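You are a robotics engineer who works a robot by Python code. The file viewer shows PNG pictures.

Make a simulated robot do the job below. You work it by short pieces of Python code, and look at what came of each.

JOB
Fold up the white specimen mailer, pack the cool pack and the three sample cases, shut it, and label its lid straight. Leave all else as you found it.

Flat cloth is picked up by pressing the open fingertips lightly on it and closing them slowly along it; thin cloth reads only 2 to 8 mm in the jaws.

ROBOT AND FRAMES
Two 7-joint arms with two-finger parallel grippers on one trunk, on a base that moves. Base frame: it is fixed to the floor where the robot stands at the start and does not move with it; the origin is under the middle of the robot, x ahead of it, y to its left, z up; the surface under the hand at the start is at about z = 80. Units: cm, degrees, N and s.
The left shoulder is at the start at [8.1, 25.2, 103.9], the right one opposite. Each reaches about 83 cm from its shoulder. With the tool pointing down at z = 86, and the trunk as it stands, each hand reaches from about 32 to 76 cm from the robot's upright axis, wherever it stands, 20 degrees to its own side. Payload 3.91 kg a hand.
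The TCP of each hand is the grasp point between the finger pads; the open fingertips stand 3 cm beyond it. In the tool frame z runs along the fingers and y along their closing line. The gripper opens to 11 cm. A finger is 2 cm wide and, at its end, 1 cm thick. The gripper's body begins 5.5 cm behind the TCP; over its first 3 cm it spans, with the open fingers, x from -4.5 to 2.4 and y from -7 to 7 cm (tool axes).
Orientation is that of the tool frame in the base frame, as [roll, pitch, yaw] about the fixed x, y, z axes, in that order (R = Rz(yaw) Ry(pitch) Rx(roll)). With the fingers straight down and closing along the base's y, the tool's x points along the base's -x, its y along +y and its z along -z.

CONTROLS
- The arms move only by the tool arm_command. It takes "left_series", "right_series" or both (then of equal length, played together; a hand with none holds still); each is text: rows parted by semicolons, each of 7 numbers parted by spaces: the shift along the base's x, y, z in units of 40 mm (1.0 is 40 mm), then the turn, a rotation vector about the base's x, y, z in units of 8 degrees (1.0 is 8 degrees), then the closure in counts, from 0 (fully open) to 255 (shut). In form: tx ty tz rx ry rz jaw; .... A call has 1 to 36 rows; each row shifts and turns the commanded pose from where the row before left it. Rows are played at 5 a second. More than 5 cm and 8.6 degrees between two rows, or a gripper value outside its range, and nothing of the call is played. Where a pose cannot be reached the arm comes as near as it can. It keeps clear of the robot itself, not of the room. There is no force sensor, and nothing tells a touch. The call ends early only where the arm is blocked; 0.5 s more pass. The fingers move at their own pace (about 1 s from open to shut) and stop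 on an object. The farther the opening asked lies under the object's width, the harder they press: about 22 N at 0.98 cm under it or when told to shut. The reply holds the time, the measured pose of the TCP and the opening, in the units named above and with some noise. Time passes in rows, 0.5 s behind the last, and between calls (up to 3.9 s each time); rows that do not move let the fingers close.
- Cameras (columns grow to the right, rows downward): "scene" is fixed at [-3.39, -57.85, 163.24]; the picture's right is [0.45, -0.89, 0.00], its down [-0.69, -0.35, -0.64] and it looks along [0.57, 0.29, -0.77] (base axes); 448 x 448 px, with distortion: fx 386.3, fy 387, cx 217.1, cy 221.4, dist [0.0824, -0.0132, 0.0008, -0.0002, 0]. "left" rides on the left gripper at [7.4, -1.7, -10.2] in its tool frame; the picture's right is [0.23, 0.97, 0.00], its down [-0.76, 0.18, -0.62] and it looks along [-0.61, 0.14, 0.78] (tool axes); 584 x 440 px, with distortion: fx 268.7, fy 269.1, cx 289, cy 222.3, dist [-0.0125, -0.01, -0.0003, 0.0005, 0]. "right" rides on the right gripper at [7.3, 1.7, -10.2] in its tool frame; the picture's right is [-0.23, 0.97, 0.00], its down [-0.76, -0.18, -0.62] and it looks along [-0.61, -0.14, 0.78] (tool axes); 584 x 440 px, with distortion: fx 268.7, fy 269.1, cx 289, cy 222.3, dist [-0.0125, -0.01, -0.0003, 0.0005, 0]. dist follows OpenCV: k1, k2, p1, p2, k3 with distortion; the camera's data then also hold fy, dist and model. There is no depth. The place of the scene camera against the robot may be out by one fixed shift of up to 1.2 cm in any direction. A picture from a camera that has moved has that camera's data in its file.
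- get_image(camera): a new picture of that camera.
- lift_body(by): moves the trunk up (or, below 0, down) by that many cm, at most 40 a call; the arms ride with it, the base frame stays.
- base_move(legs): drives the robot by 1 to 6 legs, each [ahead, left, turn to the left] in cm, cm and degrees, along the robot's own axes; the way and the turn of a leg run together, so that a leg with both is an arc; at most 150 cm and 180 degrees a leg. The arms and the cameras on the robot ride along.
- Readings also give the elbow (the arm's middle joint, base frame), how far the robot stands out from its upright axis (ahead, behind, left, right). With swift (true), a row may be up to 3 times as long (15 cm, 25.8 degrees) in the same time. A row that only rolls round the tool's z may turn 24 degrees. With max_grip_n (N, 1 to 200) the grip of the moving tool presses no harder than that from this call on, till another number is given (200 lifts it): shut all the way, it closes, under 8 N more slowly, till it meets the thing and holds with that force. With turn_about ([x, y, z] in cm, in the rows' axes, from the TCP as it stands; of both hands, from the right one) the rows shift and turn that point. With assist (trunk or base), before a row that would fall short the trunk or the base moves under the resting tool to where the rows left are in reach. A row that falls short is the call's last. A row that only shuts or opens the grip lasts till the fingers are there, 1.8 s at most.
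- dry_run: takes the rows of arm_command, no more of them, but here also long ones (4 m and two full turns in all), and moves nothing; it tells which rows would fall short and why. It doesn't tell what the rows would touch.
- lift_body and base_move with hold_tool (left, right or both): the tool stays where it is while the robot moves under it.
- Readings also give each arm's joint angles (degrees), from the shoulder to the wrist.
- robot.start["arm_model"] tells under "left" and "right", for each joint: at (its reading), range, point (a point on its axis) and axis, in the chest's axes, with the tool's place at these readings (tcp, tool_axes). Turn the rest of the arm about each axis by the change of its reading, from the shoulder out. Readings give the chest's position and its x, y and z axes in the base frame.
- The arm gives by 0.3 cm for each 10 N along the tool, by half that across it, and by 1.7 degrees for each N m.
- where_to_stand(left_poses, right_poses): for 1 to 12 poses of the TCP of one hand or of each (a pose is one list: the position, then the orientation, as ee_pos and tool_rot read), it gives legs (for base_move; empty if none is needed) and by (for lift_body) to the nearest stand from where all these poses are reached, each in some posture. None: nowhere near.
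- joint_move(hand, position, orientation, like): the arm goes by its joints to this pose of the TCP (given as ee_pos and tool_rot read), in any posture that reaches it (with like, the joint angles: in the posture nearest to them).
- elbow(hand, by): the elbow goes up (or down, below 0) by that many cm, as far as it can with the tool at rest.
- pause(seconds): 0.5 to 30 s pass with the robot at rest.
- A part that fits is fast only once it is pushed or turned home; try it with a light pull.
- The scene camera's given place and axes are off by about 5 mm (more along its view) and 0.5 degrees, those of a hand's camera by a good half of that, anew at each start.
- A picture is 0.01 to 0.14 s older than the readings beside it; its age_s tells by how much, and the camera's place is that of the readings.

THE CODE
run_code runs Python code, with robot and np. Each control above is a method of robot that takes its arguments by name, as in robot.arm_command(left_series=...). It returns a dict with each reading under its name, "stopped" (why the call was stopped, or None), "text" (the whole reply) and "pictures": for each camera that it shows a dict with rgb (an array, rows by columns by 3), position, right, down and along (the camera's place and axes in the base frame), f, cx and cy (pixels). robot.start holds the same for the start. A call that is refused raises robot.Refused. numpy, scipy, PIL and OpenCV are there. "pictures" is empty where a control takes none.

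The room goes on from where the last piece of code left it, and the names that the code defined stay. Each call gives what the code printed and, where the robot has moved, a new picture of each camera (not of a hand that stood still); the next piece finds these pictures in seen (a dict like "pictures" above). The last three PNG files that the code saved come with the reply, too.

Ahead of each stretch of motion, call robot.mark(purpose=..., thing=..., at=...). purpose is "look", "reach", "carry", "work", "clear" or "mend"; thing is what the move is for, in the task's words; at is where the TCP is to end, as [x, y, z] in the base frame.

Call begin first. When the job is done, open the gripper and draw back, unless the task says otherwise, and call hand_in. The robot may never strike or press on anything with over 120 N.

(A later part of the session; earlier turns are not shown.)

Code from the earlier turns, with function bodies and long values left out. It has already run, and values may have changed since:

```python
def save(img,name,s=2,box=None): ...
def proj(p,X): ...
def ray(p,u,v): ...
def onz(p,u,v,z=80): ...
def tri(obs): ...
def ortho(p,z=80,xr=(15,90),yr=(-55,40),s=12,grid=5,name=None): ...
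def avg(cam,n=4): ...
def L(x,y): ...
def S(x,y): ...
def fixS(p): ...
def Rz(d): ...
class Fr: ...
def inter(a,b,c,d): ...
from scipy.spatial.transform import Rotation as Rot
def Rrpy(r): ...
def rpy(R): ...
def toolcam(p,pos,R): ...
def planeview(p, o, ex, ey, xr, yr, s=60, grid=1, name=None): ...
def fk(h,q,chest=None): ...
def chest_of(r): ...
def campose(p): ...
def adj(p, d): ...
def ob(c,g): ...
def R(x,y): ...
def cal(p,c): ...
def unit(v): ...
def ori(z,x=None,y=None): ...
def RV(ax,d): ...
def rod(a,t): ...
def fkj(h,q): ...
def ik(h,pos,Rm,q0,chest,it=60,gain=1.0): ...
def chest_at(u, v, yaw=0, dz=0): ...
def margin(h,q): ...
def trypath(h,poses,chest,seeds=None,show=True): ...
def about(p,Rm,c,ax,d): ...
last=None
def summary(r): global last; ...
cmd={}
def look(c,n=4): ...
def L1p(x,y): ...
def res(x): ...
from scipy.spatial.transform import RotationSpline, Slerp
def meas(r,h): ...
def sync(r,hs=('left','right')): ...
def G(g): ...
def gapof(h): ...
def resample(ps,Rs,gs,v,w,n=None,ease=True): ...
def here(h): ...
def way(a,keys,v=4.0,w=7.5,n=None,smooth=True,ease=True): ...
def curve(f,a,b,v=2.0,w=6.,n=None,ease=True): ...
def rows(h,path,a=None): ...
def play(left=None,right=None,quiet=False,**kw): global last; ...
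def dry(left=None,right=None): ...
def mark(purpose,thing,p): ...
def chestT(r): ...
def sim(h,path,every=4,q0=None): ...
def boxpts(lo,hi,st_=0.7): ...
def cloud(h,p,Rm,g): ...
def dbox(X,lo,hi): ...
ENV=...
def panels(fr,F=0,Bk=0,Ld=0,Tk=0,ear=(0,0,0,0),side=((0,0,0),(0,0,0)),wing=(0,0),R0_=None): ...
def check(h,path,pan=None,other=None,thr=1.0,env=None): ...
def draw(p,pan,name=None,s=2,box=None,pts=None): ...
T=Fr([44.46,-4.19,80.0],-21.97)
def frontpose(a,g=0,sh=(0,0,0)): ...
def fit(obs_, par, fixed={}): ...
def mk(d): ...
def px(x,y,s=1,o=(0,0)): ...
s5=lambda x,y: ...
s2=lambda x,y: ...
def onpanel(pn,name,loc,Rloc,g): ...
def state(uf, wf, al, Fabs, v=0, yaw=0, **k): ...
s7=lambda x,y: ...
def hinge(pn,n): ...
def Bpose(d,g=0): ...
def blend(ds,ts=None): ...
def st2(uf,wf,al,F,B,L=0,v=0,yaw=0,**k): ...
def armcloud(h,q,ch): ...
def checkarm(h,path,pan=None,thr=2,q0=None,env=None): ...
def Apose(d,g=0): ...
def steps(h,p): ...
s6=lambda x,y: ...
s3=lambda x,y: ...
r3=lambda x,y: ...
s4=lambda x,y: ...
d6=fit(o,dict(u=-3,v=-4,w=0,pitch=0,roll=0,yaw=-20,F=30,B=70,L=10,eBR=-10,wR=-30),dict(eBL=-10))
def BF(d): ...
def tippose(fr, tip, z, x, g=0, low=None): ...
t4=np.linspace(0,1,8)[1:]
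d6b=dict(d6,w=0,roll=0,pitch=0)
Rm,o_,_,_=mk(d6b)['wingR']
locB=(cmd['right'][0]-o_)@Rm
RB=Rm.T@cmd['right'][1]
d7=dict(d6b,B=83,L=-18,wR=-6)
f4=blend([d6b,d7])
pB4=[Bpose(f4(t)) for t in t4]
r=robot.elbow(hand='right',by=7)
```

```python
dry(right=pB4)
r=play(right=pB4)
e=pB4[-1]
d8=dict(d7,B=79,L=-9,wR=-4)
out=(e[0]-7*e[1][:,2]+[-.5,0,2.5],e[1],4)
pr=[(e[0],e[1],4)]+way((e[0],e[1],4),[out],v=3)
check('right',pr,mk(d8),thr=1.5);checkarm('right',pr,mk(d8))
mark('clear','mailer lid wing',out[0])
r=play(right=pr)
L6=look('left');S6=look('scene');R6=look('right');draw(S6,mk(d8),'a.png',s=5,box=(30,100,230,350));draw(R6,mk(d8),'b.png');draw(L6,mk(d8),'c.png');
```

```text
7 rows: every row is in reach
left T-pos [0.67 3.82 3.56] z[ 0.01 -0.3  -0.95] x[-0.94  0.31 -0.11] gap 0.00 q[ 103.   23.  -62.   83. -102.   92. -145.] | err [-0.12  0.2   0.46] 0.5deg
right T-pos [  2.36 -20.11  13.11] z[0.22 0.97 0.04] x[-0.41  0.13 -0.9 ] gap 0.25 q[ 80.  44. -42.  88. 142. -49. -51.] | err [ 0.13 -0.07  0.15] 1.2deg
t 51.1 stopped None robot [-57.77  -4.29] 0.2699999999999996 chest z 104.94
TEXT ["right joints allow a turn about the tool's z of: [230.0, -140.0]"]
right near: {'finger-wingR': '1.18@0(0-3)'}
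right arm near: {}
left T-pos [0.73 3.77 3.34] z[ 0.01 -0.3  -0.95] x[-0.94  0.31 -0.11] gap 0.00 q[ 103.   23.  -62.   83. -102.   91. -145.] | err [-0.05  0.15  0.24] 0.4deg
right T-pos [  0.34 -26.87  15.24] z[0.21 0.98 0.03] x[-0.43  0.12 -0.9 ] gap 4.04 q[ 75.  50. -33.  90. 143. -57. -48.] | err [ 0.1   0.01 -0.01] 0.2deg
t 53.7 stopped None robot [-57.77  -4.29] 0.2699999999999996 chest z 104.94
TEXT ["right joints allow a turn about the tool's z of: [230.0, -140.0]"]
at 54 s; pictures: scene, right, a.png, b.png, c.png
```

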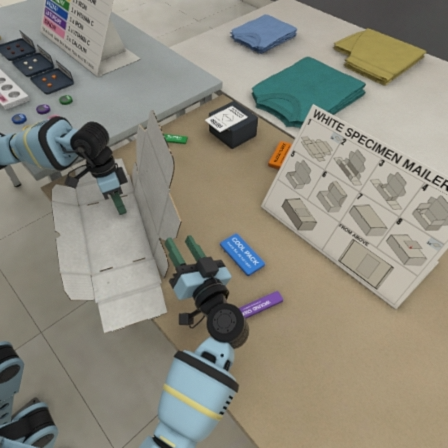

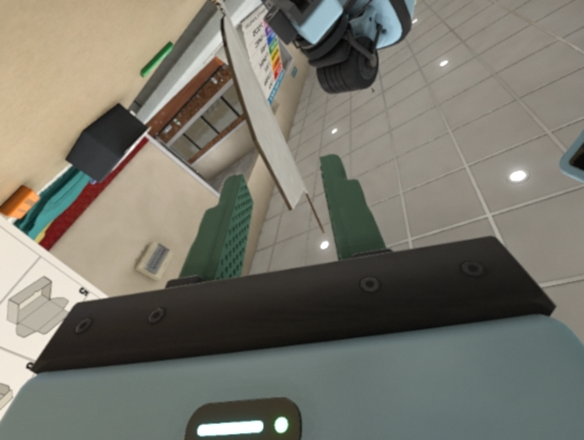

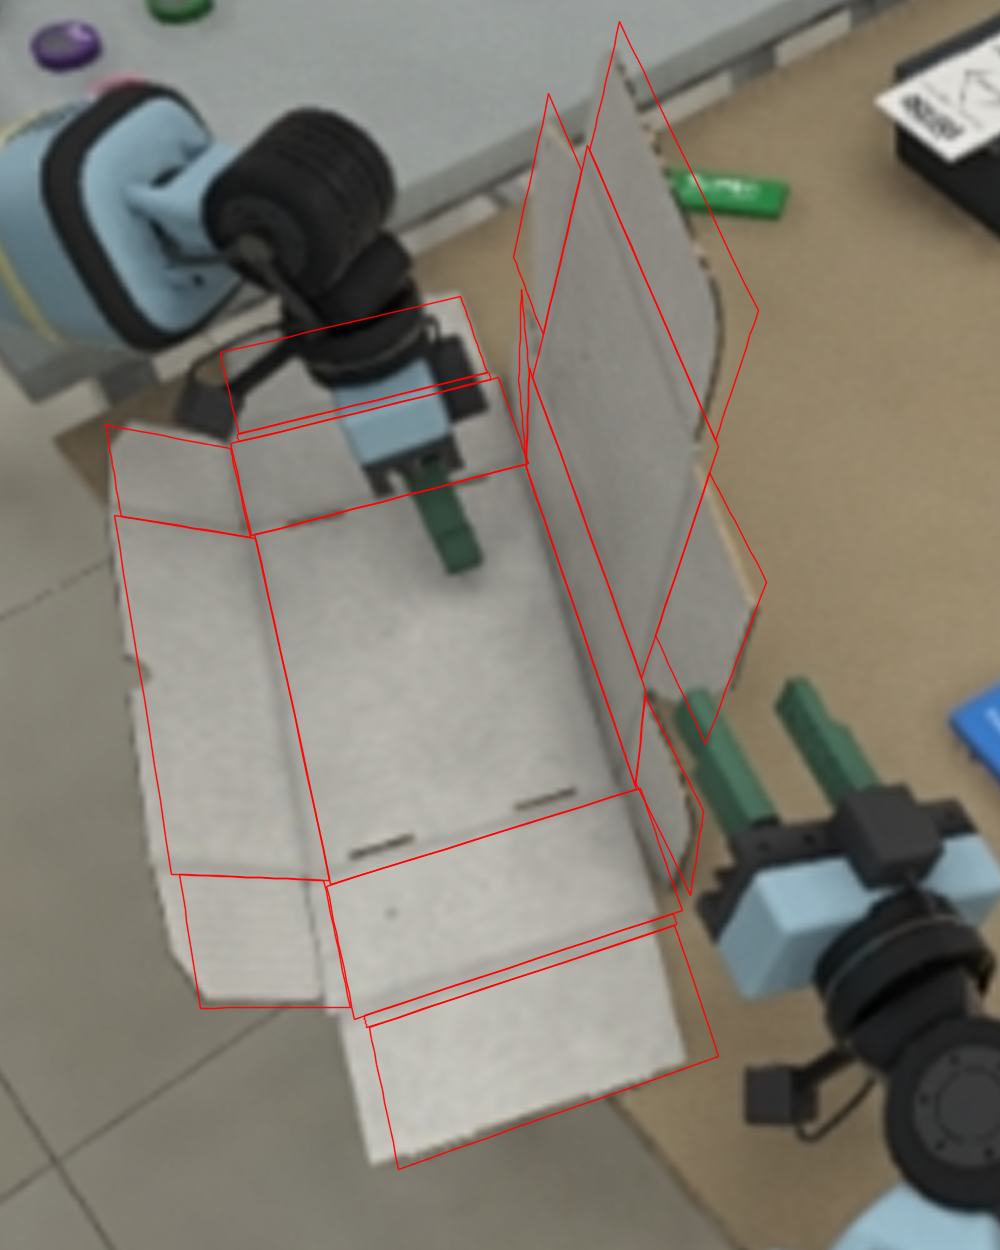

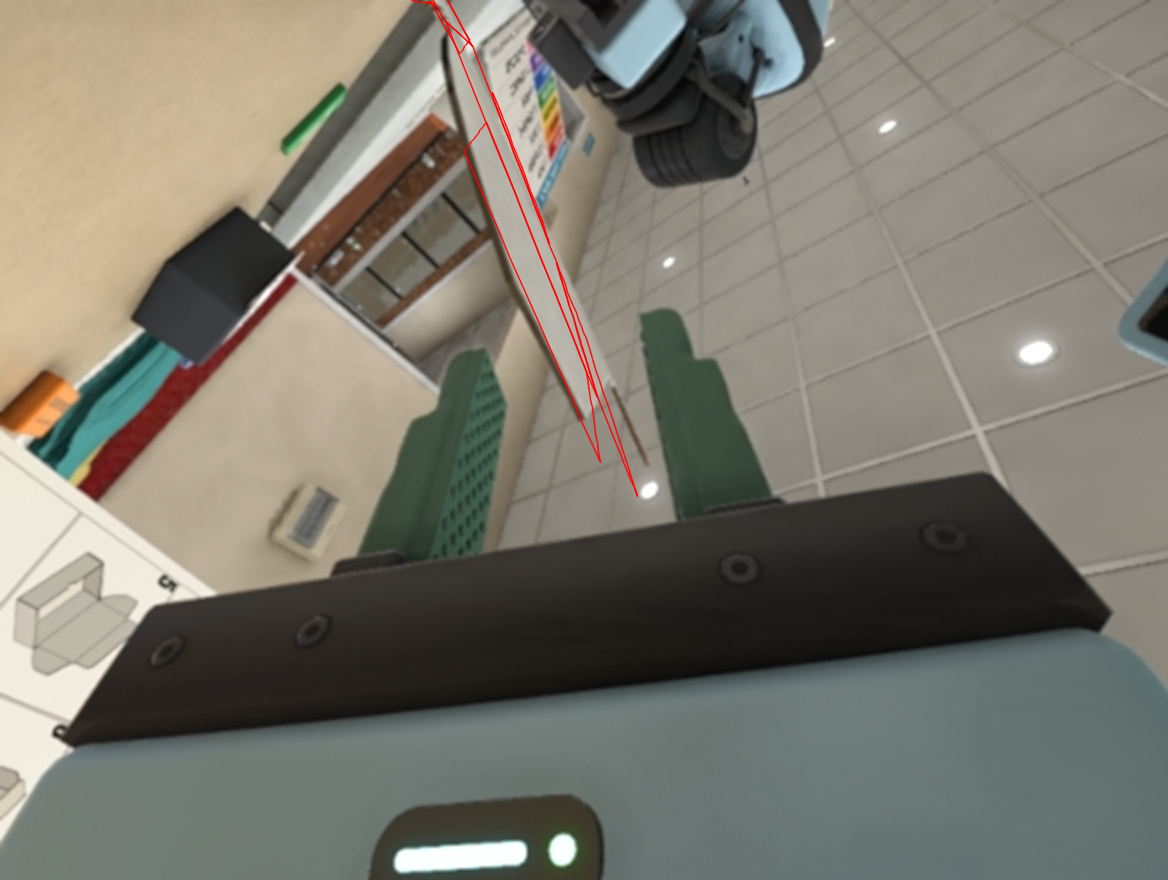

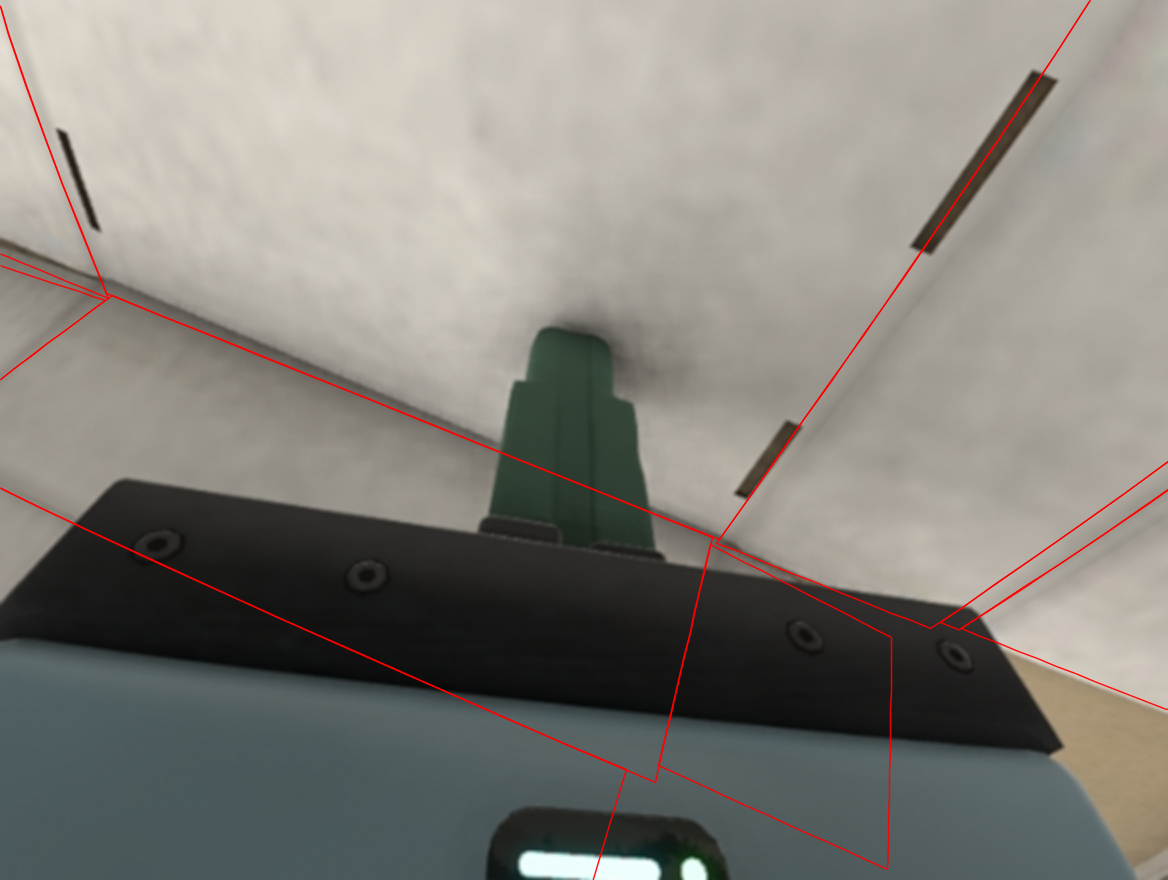

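```python
s5=lambda x,y:px(x,y,5,(30,100))
o=[(L6,s2(1045,76),'floor',(-5.6,11.42,.1)),(L6,s2(921,250),'floor',(-2.5,11.42,.1)),(L6,s2(793,424),'floor',(2.5,11.42,.1)),(L6,s2(741,496),'floor',(5.6,11.42,.1)),(L6,s2(62,131),'floor',(2.5,-11.42,.1)),(L6,s2(96,229),'floor',(5.6,-11.42,.1)),
(S6,s5(350,856),'floor',(-5.6,-11.42,.1)),(S6,s5(576,791),'floor',(5.6,-11.42,.1)),(S6,s5(371,1165),'innerR',(-7.11,-7.2)),(S6,s5(686,1060),'innerR',(7.11,-7.2)),(S6,s5(203,999),'fearR',(-5.7,-7.25)),(S6,s5(130,422),'fearL',(-5.7,7.25)),(S6,s5(152,675),'front',(-6.4,0)),
(S6,s5(674,883),'bearR',(.3,-7.25)),(S6,s5(694,835),'bearR',(5.7,-7.25)),(S6,s5(757,607),'wingR',(12.2,-6.7)),(S6,s5(545,122),'wingL',(12.2,6.7)),(S6,s5(645,690),'lid',(.3,-11.1)),(S6,s5(695,450),'lid',(15,-10.7)),
(R6,s2(584,420),'wingR',(12.2,-6.7)),(R6,s2(611,385),'lid',(15,-10.7)),(R6,s2(447,32),'lid',(.3,-11.1))]
d8=fit(o,dict(u=-3.7,v=-1.5,w=0,yaw=-21,F=35,B=77,L=-5,eBR=-5,wR=-4),dict(eBL=-5))
draw(S6,mk(d8),'a.png',s=5,box=(30,100,230,350));
```

```text
{'eBL': -5.0, 'u': -4.07, 'v': -0.84, 'w': 0.04, 'yaw': -21.28, 'F': 35.3, 'B': 72.08, 'L': 1.29, 'eBR': -8.17, 'wR': -11.02} res [-0.8  0.6  0.3 -0.7  0.4  0.  -0.1  0.  -0.5  0.  -0.1  0.  -0.3 -0.3 -0.2 -0.3 -0.4 -0.5 -0.  -0.3  0.3  0.1 -0.6 -0.4 -0.8 -0.1 -0.3  2.6  0.3 -1.3 -0.3
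 -1.1 -0.4 -2.  -0.7 -3.3  0.2 -1.5  0.3  3.4 -0.4 -0.9 -0.6 -3. ]
at 54 s; pictures: a.png
```

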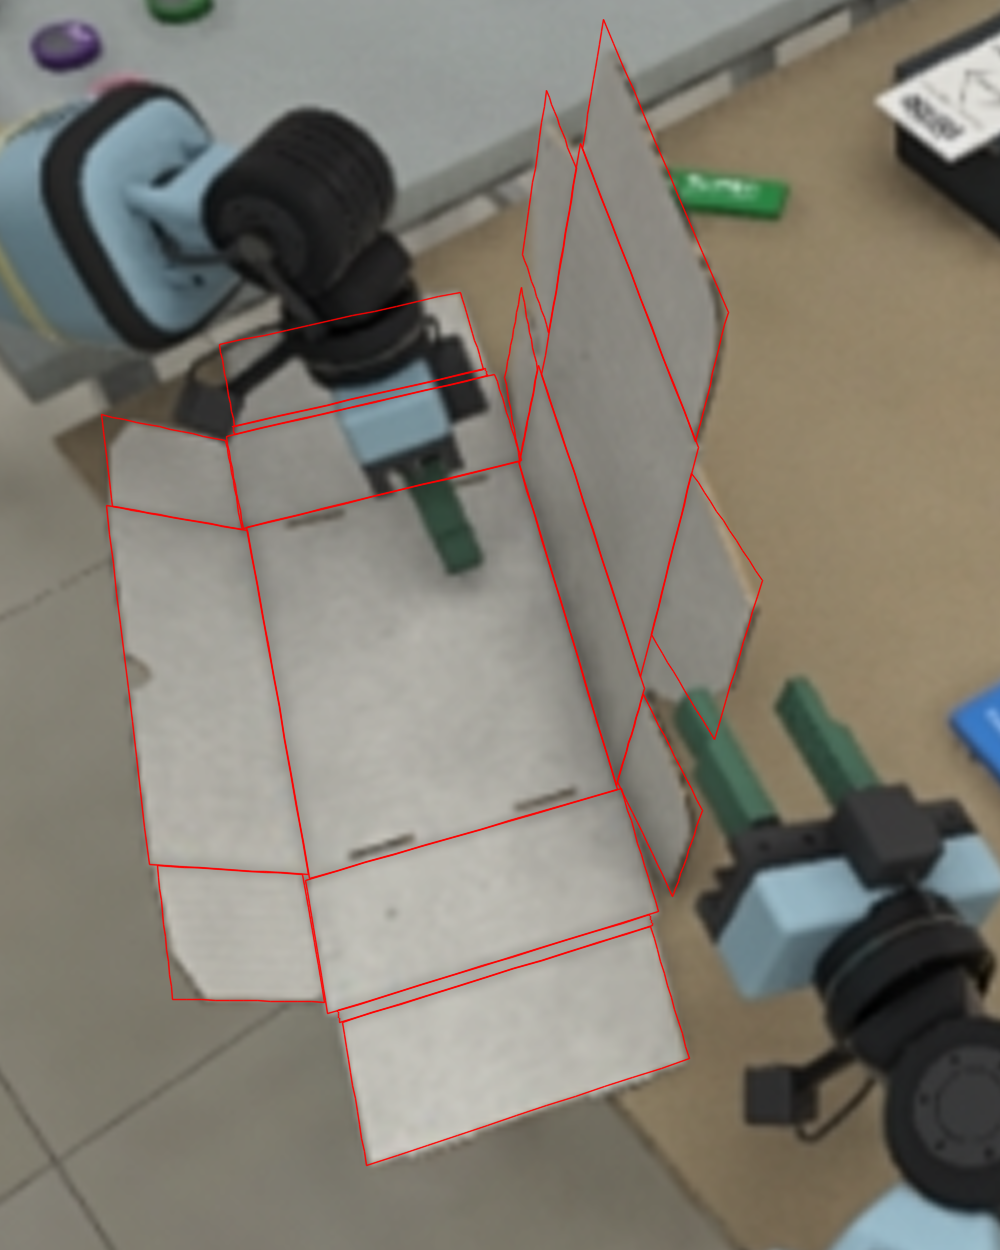

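```python
_ff=np.vstack([boxpts([-1,0,0],[1,1,3],.2),boxpts([-1,0,-5.5],[1,1.5,0],.2)])
def pushpose(pn,name,ab,Rm,g=0,side=-1,extra=0,which=0):
    Rp,o,lo,hi=pn[name]
    F=[_ff+[0,g/2,0],(_ff+[0,g/2,0])*[1,-1,1]]
    F=np.vstack(F) if which==0 else F[0 if which>0 else 1]
    p=o+Rp@[ab[0],ab[1],0]-Rm@[0,which*(g/2+.5),3]
    X=(F@Rm.T+p-o)@Rp;m=np.all((X[:,:2]>=lo[:2])&(X[:,:2]<=hi[:2]),1)
    sh=(-.1+extra-X[m,2].max()) if side<0 else (.1-extra-X[m,2].min())
    return p+Rp[:,2]*sh,Rm,g
def oris(fr,ts,zs,xs):
    s=Slerp(ts,Rot.from_matrix([fr.R@ori(z,x=x) for z,x in zip(zs,xs)]));return lambda t:s(np.clip(t,ts[0],ts[-1])).as_matrix()
D=dict(d8,w=0);fb=BF(D)
oe=oris(fb,[-10,30,90,130,175],[[-.1,.76,-.64],[0,.74,-.67],[.15,.55,-.82],[.2,.38,-.9],[.2,.28,-.94]],[[-1,0,0]]*5)
def earpose(e,extra=0): return pushpose(mk(dict(D,eBR=e,B=np.interp(e,[0,60,120,175],[72,76,72,70]))),'bearR',(2.3,-5.6),oe(e),extra=extra)
e0=earpose(-8,-1.2)
es=np.linspace(-8,172,22)[1:];pe=[earpose(e) for e in es]
pa=way(here('right'),[(e0[0]+fb.R@[.5,-5,5],e0[1],0),e0],v=3.5)
check('right',pa,mk(D),other=[here('left')],thr=1.5);check('right',pe,lambda i:mk(dict(D,eBR=es[i])),other=[here('left')],thr=1.5)
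checkarm('right',pa+pe,mk(D));sim('right',pa+pe,4);dry(right=pa+pe);print(steps('right',pa+pe))
print(np.array([fb.l(k[0]+3*k[1][:,2]) for k in pe[::2]]))
```

```text
right near: {'finger-table': '0.23@13(12-13)', 'finger-bearR': '1.12@13(12-13)', 'body-table': '0.89@13(13-13)', 'body-wingR': '1.27@13(13-13)'}
right near: {'finger-table': '0.94@0(0-1)', 'finger-bearR': '-0.09@20(0-20)', 'finger-outerR': '1.18@1(0-2)', 'finger-back': '0.60@20(19-20)', 'body-lid': '1.43@20(20-20)', 'body-wingR': '1.44@20(20-20)'}
right arm near: {}
   0 [ 74.  51. -32.  91. 141. -56. -43.] e0.0 elbow [-33. -54.   9.]
   4 [ 80.  59. -39.  99. 128. -50.  -5.] e0.0 elbow [-35. -57.  13.]
   8 [ 89.  60. -50.  99. 116. -57.  30.] e0.0 elbow [-33. -57.  15.]
   12 [ 92.  53. -58.  94. 107. -60.  47.] e0.0 elbow [-30. -54.  14.]
   16 [ 91.  57. -60. 108.  97. -54.  60.] e0.0 elbow [-32. -56.  14.]
   20 [ 95.  56. -63. 118.  82. -57.  79.] e0.0 elbow [-31. -55.  15.]
   24 [101.  48. -67. 121.  70. -68.  95.] e0.0 elbow [-27. -52.  15.]
   28 [108.  37. -72. 115.  68. -79.  99.] e0.0 elbow [-22. -47.  17.]
   32 [112.  29. -76. 105.  69. -83.  97.] e0.0 elbow [-20. -43.  18.]
   34 [113.  27. -77.  99.  70. -83.  94.] e0.0 elbow [-19. -41.  19.]
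right min margin 22 max err 0.00
35 rows: every row is in reach
(np.float64(3.3971977815377), np.float64(7.277474857814002))
[[  9.98 -17.42   1.75]
 [  7.93 -17.57   2.4 ]
 [  6.28 -17.22   2.86]
 [  4.74 -16.35   3.22]
 [  3.56 -14.99   3.53]
 [  2.91 -13.23   3.81]
 [  2.83 -11.51   3.95]
 [  3.15  -9.97   3.97]
 [  3.9   -8.48   3.77]
 [  5.13  -7.22   3.4 ]
 [  6.74  -6.39   2.86]]
at 54 s; pictures: scene
```

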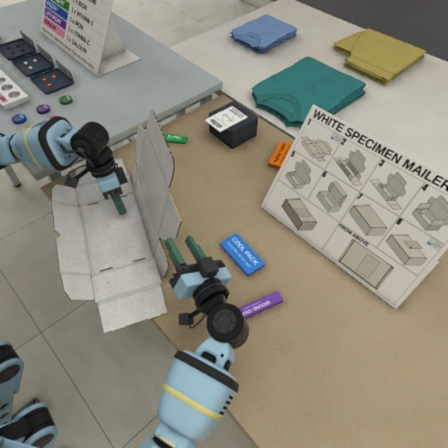

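```python
oe=oris(fb,[-10,30,90,130,175],[[-.1,.77,-.63],[0,.75,-.66],[.15,.55,-.82],[.24,.38,-.9],[.28,.28,-.92]],[[-1,0,0]]*5)
def earpose(e,extra=0): return pushpose(mk(dict(D,eBR=e,B=np.interp(e,[0,60,120,175],[72,76,72,70]))),'bearR',(np.interp(e,[-8,50],[3.6,2.3]),-5.6),oe(e),extra=extra)
e0=earpose(-8,-1.2);pe=[earpose(e) for e in es]
pa=way(here('right'),[(e0[0]+fb.R@[.5,-5,5],e0[1],0),e0],v=3.5)
check('right',pa,mk(D),thr=1.5);check('right',pe,lambda i:mk(dict(D,eBR=es[i])),other=[here('left')],thr=1.5)
mark('reach','right back ear',e0[0]);play(right=pa,quiet=True)
mark('work','fold right back ear',pe[-1][0]);r=play(right=pe+[pe[-1]]*2)
def views(d,cams=('scene','right','left'),box=(30,100,230,350)):
    global Sx,Lx,Rx
    pn=mk(d)
    if 'scene' in cams: Sx=look('scene');draw(Sx,pn,'a.png',s=5,box=box)
    if 'right' in cams: Rx=look('right');draw(Rx,pn,'b.png')
    if 'left' in cams: Lx=look('left');draw(Lx,pn,'c.png')
views(dict(D,eBR=172,B=70),('right','left'))
```

```text
right near: {'finger-bearR': '1.14@13(12-13)', 'finger-table': '1.46@13(13-13)', 'body-wingR': '1.42@13(13-13)'}
right near: {'finger-bearR': '-0.10@5(0-20)', 'finger-back': '0.59@20(19-20)'}
TEXT ["right joints allow a turn about the tool's z of: [160.0, -220.0]"]
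left T-pos [0.74 3.73 3.33] z[ 0.01 -0.3  -0.95] x[-0.94  0.31 -0.11] gap 0.00 q[ 103.   23.  -62.   83. -102.   91. -145.] | err [-0.05  0.11  0.23] 0.4deg
right T-pos [-1.15 -9.9   5.83] z[ 0.36  0.17 -0.92] x[-0.87  0.42 -0.26] gap 0.00 q[120.  27. -86. 102.  69. -78. 100.] | err [-0.   -0.15  0.24] 0.4deg
t 62.2 stopped None robot [-57.77  -4.29] 0.2699999999999996 chest z 105.04
TEXT ["right joints allow a turn about the tool's z of: [100.0, -270.0]"]
at 62 s; pictures: scene, right, b.png, c.png
```

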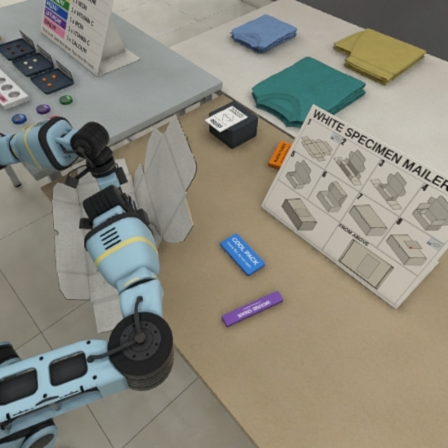

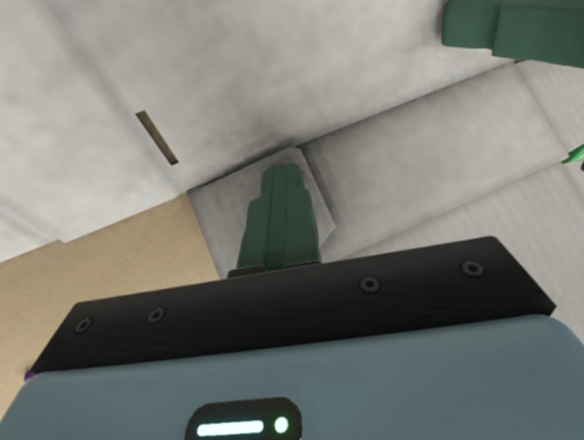

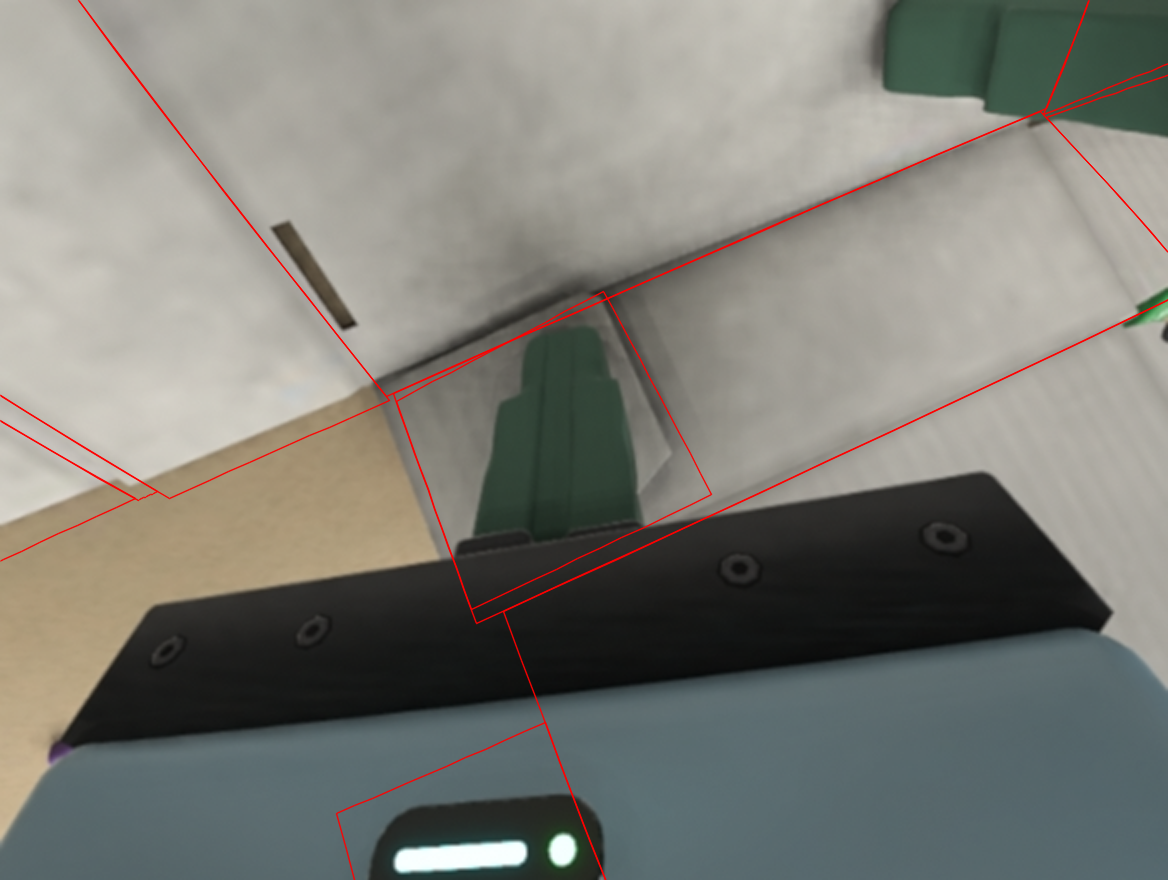

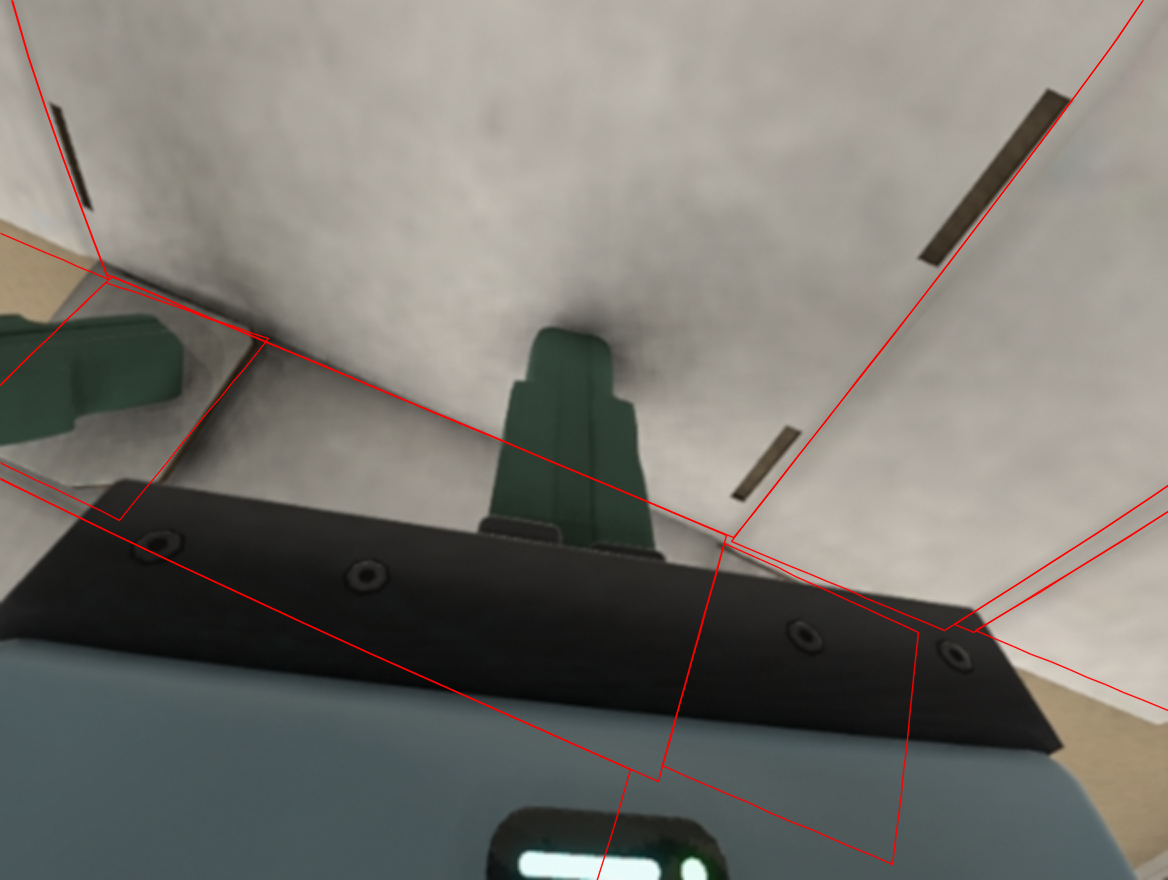

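```python
a0=here('left');hl=[(a0[0]-[0,0,.15],a0[1],0)]
def earpose2(e): return pushpose(mk(dict(D,eBR=e,B=70)),'bearR',(2.6,-5.6),oe(max(e,100)),extra=0)
pe2=[earpose2(e) for e in (160,145,130,115,100,85,72,62)]
print(steps('right',pe2))
mark('clear','right back ear',pe2[-1][0]);r=play(left=hl,right=pe2)
views(dict(D,eBR=88,B=70))
```

```text
(np.float64(1.6382251779176797), np.float64(4.542269087098601))
left T-pos [0.77 3.7  3.22] z[ 0.01 -0.3  -0.95] x[-0.94  0.31 -0.11] gap 0.00 q[ 103.   22.  -62.   82. -102.   91. -146.] | err [-0.01  0.08  0.27] 0.4deg
right T-pos [ -6.59 -18.21   6.72] z[ 0.35  0.41 -0.84] x[-0.88  0.44 -0.15] gap 0.00 q[112.  51. -79. 121.  74. -65.  95.] | err [0.04 0.11 0.19] 0.3deg
t 64.1 stopped None robot [-57.77  -4.29] 0.2699999999999996 chest z 105.22
TEXT ["left joints allow a turn about the tool's z of: [20.0, -330.0]", "right joints allow a turn about the tool's z of: [80.0, -270.0]"]
at 64 s; pictures: scene, right, a.png, b.png, c.png
```

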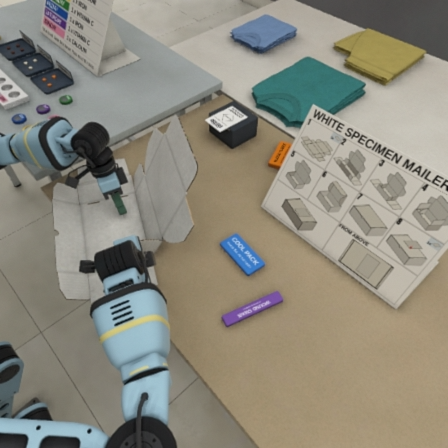

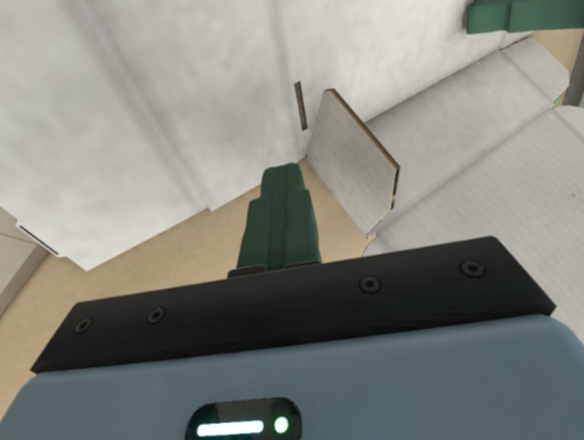

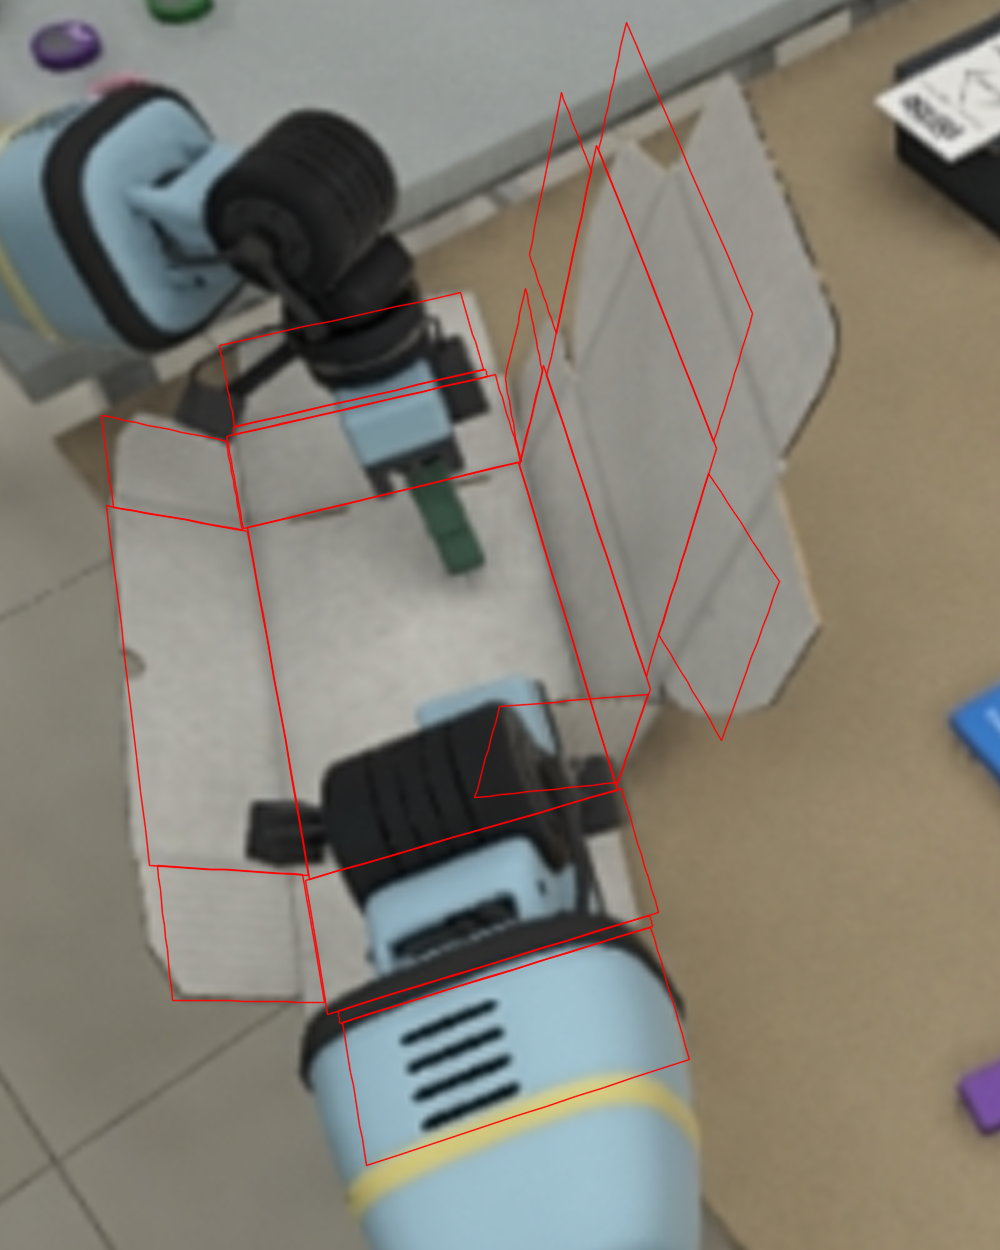

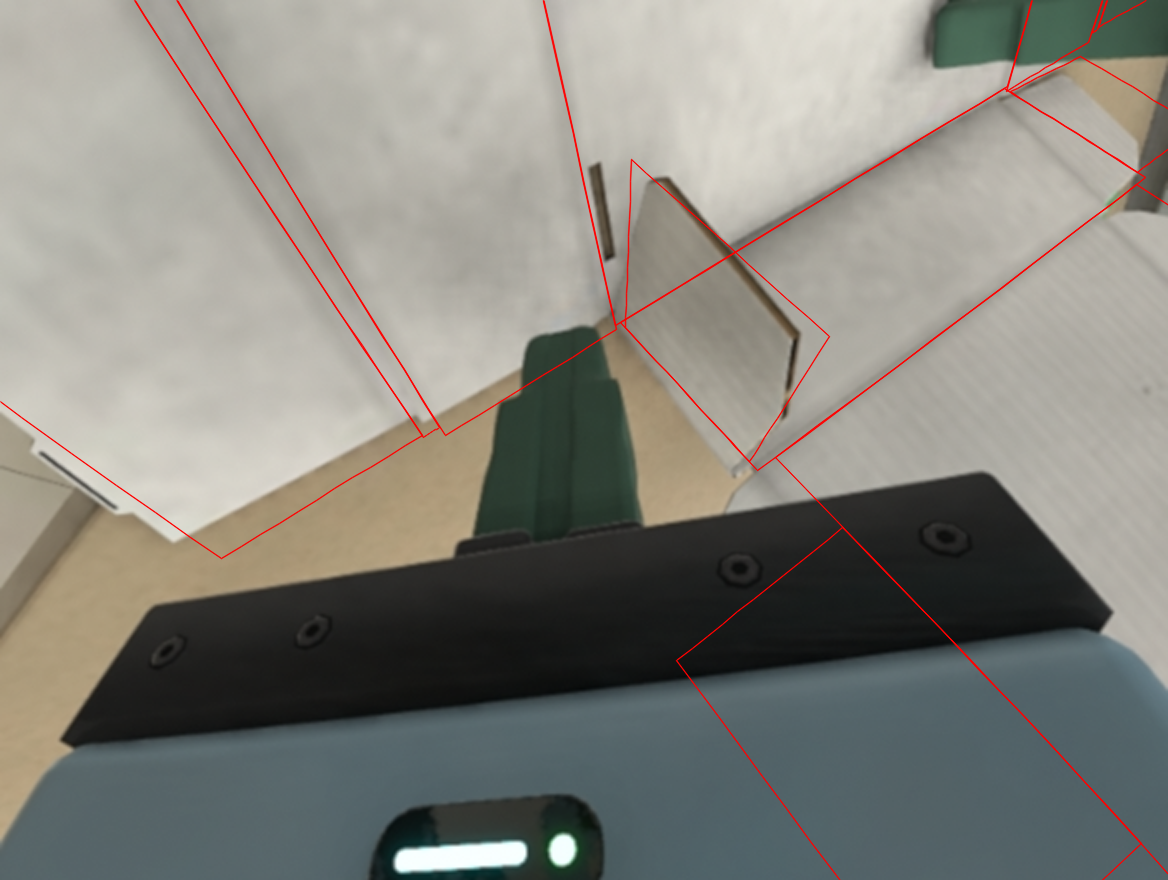

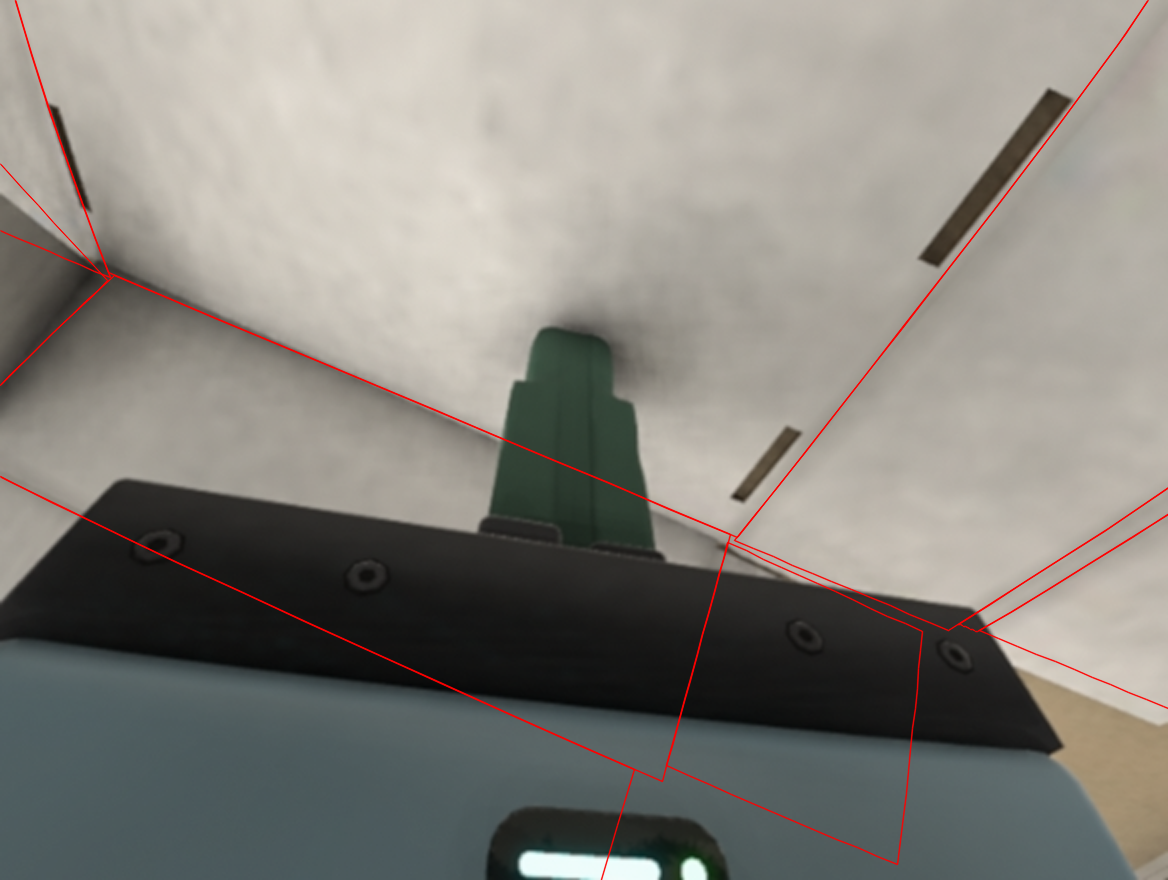

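```python
o=[(Lx,s2(1060,94),'floor',(-5.6,11.42,.1)),(Lx,s2(928,262),'floor',(-2.5,11.42,.1)),(Lx,s2(793,430),'floor',(2.5,11.42,.1)),(Lx,s2(738,499),'floor',(5.6,11.42,.1)),(Lx,s2(53,106),'floor',(2.5,-11.42,.1)),(Lx,s2(86,210),'floor',(5.6,-11.42,.1)),
(Rx,s2(595,164),'floor',(2.5,-11.42,.1)),(Rx,s2(611,259),'floor',(5.6,-11.42,.1)),(Rx,s2(174,542),'innerR',(7.11,-7.2)),(Rx,s2(797,336),'bearR',(5.7,-7.25)),(Rx,s2(785,415),'bearR',(6.85,-5.0)),(Rx,s2(1108,212),'lid',(.3,11.1)),(Rx,s2(750,476),'lid',(.3,-11.1)),
(Sx,s5(180,995),'fearR',(-5.7,-7.25)),(Sx,s5(133,413),'fearL',(-5.7,7.25)),(Sx,s5(146,665),'front',(-6.4,0)),(Sx,s5(822,625),'wingR',(12.2,-6.7)),(Sx,s5(775,703),'wingR',(6.7,-6.7)),(Sx,s5(628,140),'wingL',(12.2,6.7)),(Sx,s5(663,690),'lid',(.3,-11.1)),(Sx,s5(782,462),'lid',(15,-10.7))]
D=fit(o,dict(u=-4,v=-.8,yaw=-23,F=35,B=65,L=-5,eBR=92,wR=-11,wL=0),dict(eBL=-5));draw(Rx,mk(D),'a.png');
```

```text
{'eBL': -5.0, 'u': -4.26, 'v': -0.75, 'yaw': -23.67, 'F': 36.0, 'B': 60.16, 'L': 1.92, 'eBR': 87.1, 'wR': -12.39, 'wL': -0.81} res [-2.4  0.3 -0.6 -1.7 -0.6 -1.5 -1.2 -1.3  1.3 -2.   1.  -2.9  1.4  0.2  0.8 -0.6  2.4 -2.3 -0.1  1.   0.6 -0.9  0.3  3.1  3.1 -1.7  0.1  0.2  1.  -0.4 -0.5
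  0.4  0.4 -0.1 -0.3  0.5  0.2 -2.1 -0.3 -1.1 -0.2  0.3]
at 64 s; pictures: a.png
```

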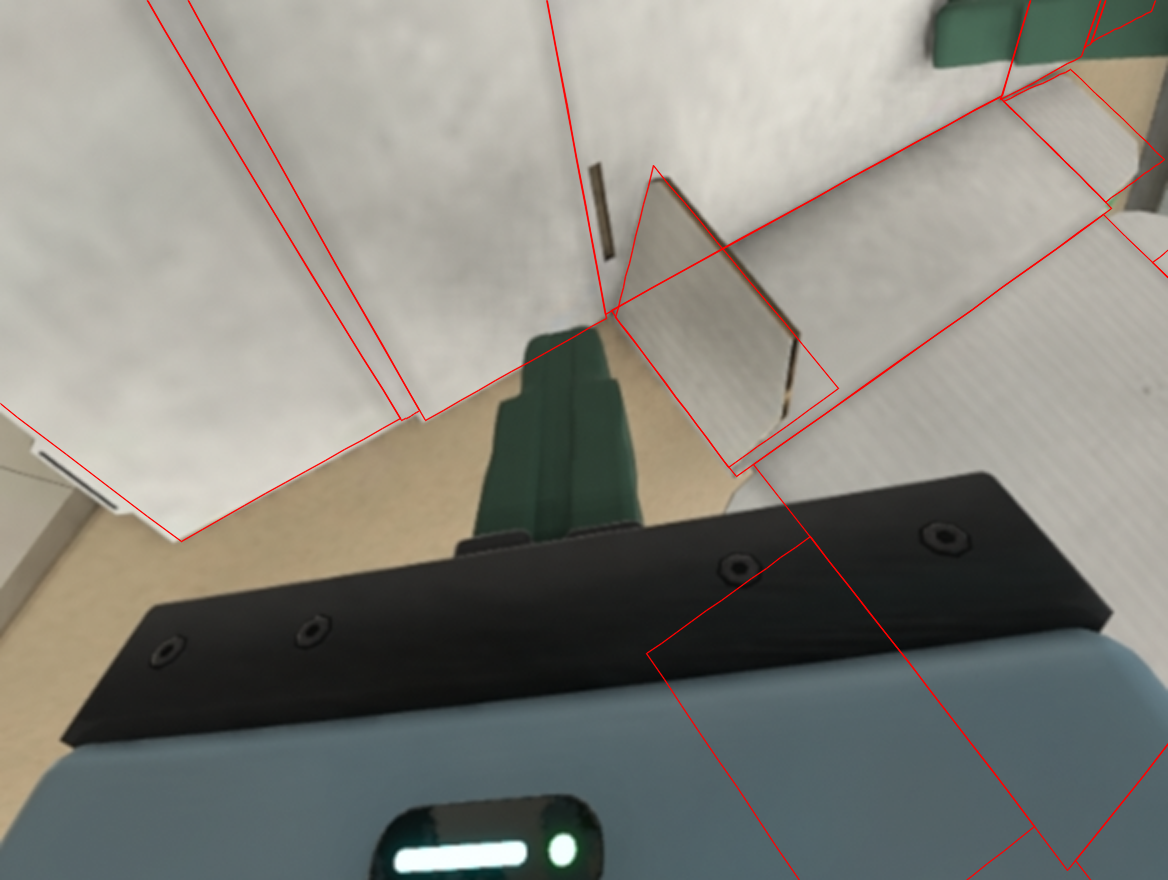

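```python
fb=BF(D)
of=oris(fb,[30,70,110,148],[[.62,.3,-.72],[.5,.33,-.8],[.3,.38,-.87],[.15,.4,-.9]],[[-1,0,0]]*4)
def fpose(a,extra=0): return pushpose(mk(dict(D,F=a)),'front',(np.interp(a,[36,70],[-5.2,-6.0]),-2.8),of(a),extra=extra)
f0=fpose(36,-1.2);Fs=np.linspace(36,147,19)[1:];pf=[fpose(a) for a in Fs]
a0=here('right')
pa=way(a0,[(fb.w([-5,-13,11]),of(90)),(fb.w([-15.5,-7,10.5]),of(55)),(f0[0]+fb.R@[-1.6,0,2.2],f0[1]),f0],v=4)
check('right',pa,mk(D),other=[here('left')],thr=1.5);check('right',pf,lambda i:mk(dict(D,F=Fs[i])),other=[here('left')],thr=2.5)
check('left',[here('left')]*len(Fs),lambda i:mk(dict(D,F=Fs[i])),thr=2)
checkarm('right',pa+pf,mk(D));sim('right',pa+pf,4);dry(right=pa+pf);print(steps('right',pa+pf))
print(np.array([fb.l(k[0]+3*k[1][:,2]) for k in [f0]+pf[::2]]))
```

```text
right near: {'finger-front': '1.05@9(7-9)'}
right near: {'finger-front': '-0.01@1(0-17)', 'body-other': '1.88@17(16-17)'}
left near: {'finger-table': '-0.30@0(0-17)', 'finger-floor': '-0.10@0(0-17)', 'body-fearL': '1.93@16(16-16)'}
right arm near: {}
   0 [114.  50. -80. 124.  71. -68. 101.] e0.0 elbow [-26. -53.  21.]
   4 [125.  21. -86. 136.  59. -99. 141.] e0.0 elbow [-18. -38.  25.]
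   8 [ 124.   -5. -102.  123.   50. -105.  159.] e0.0 elbow [-17. -23.  24.]
   12 [ 125.    2.  -97.  124.   51. -101.  151.] e0.0 elbow [-17. -28.  24.]
   16 [125.   9. -92. 123.  56. -95. 143.] e0.0 elbow [-17. -31.  25.]
   20 [123.  16. -88. 120.  61. -87. 133.] e0.0 elbow [-17. -35.  24.]
   24 [121.  20. -86. 116.  66. -80. 123.] e0.0 elbow [-18. -38.  23.]
   27 [119.  23. -85. 112.  69. -76. 117.] e0.0 elbow [-18. -39.  22.]
right min margin 8 max err 0.00
28 rows: every row is in reach
(np.float64(3.737528426670089), np.float64(5.553169848752052))
[[-13.63  -2.8    0.64]
 [-12.69  -2.8    2.44]
 [-11.93  -2.8    3.93]
 [-11.06  -2.8    5.07]
 [ -9.83  -2.8    5.78]
 [ -8.46  -2.8    6.12]
 [ -7.17  -2.8    6.17]
 [ -5.88  -2.8    5.94]
 [ -4.63  -2.8    5.41]
 [ -3.52  -2.8    4.59]]
at 64 s; pictures: scene
```

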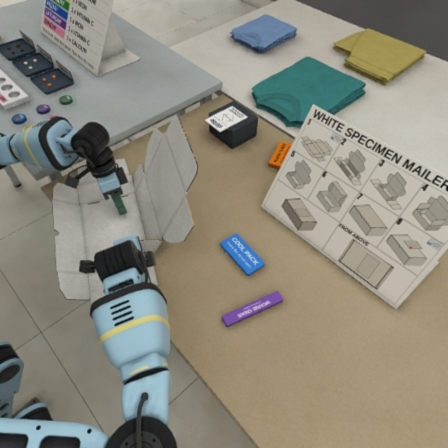

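```python
of=oris(fb,[30,70,110,148],[[.55,.45,-.70],[.45,.45,-.77],[.28,.45,-.85],[.13,.45,-.88]],[[-1,0,0]]*4)
f0=fpose(36,-1.2);pf=[fpose(a) for a in Fs]
pa=way(a0,[(fb.w([-5,-13.5,11.5]),of(90)),(fb.w([-15.5,-7.5,10.5]),of(55)),(f0[0]+fb.R@[-1.6,0,2.2],f0[1]),f0],v=4)
check('right',pa,mk(D),other=[here('left')],thr=1.5);check('right',pf,lambda i:mk(dict(D,F=Fs[i])),other=[here('left')],thr=2.5)
l0=here('left')
mark('reach','mailer front wall',f0[0]);play(right=pa,left=[(l0[0]-[0,0,.2],l0[1],0)],quiet=True)
mark('work','crease front wall',pf[-1][0]);r=play(right=pf+[pf[-1]]*2)
views(dict(D,F=145),('right','left'))
```

```text
right near: {'finger-front': '0.95@9(7-9)', 'body-fearR': '1.28@9(9-9)'}
right near: {'finger-front': '-0.01@0(0-17)', 'body-front': '2.34@0(0-0)', 'body-fearR': '1.93@0(0-1)', 'body-other': '2.28@17(17-17)'}
TEXT ["left joints allow a turn about the tool's z of: [20.0, -330.0]", "right joints allow a turn about the tool's z of: [50.0, -120.0]"]
left T-pos [0.85 3.43 3.3 ] z[ 0.02 -0.31 -0.95] x[-0.94  0.31 -0.12] gap 0.00 q[ 103.   22.  -62.   82. -102.   91. -146.] | err [ 0.06 -0.19  0.55] 0.3deg
right T-pos [-9.39 -3.13  7.19] z[ 0.3   0.36 -0.88] x[-0.88  0.45 -0.11] gap 0.00 q[118.  25. -84. 114.  69. -73. 116.] | err [-0.28  0.03  0.4 ] 0.4deg
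t 70.5 stopped None robot [-57.78  -4.29] 0.2699999999999996 chest z 105.17
TEXT ["right joints allow a turn about the tool's z of: [80.0, -300.0]"]
at 71 s; pictures: scene, right, b.png, c.png
```

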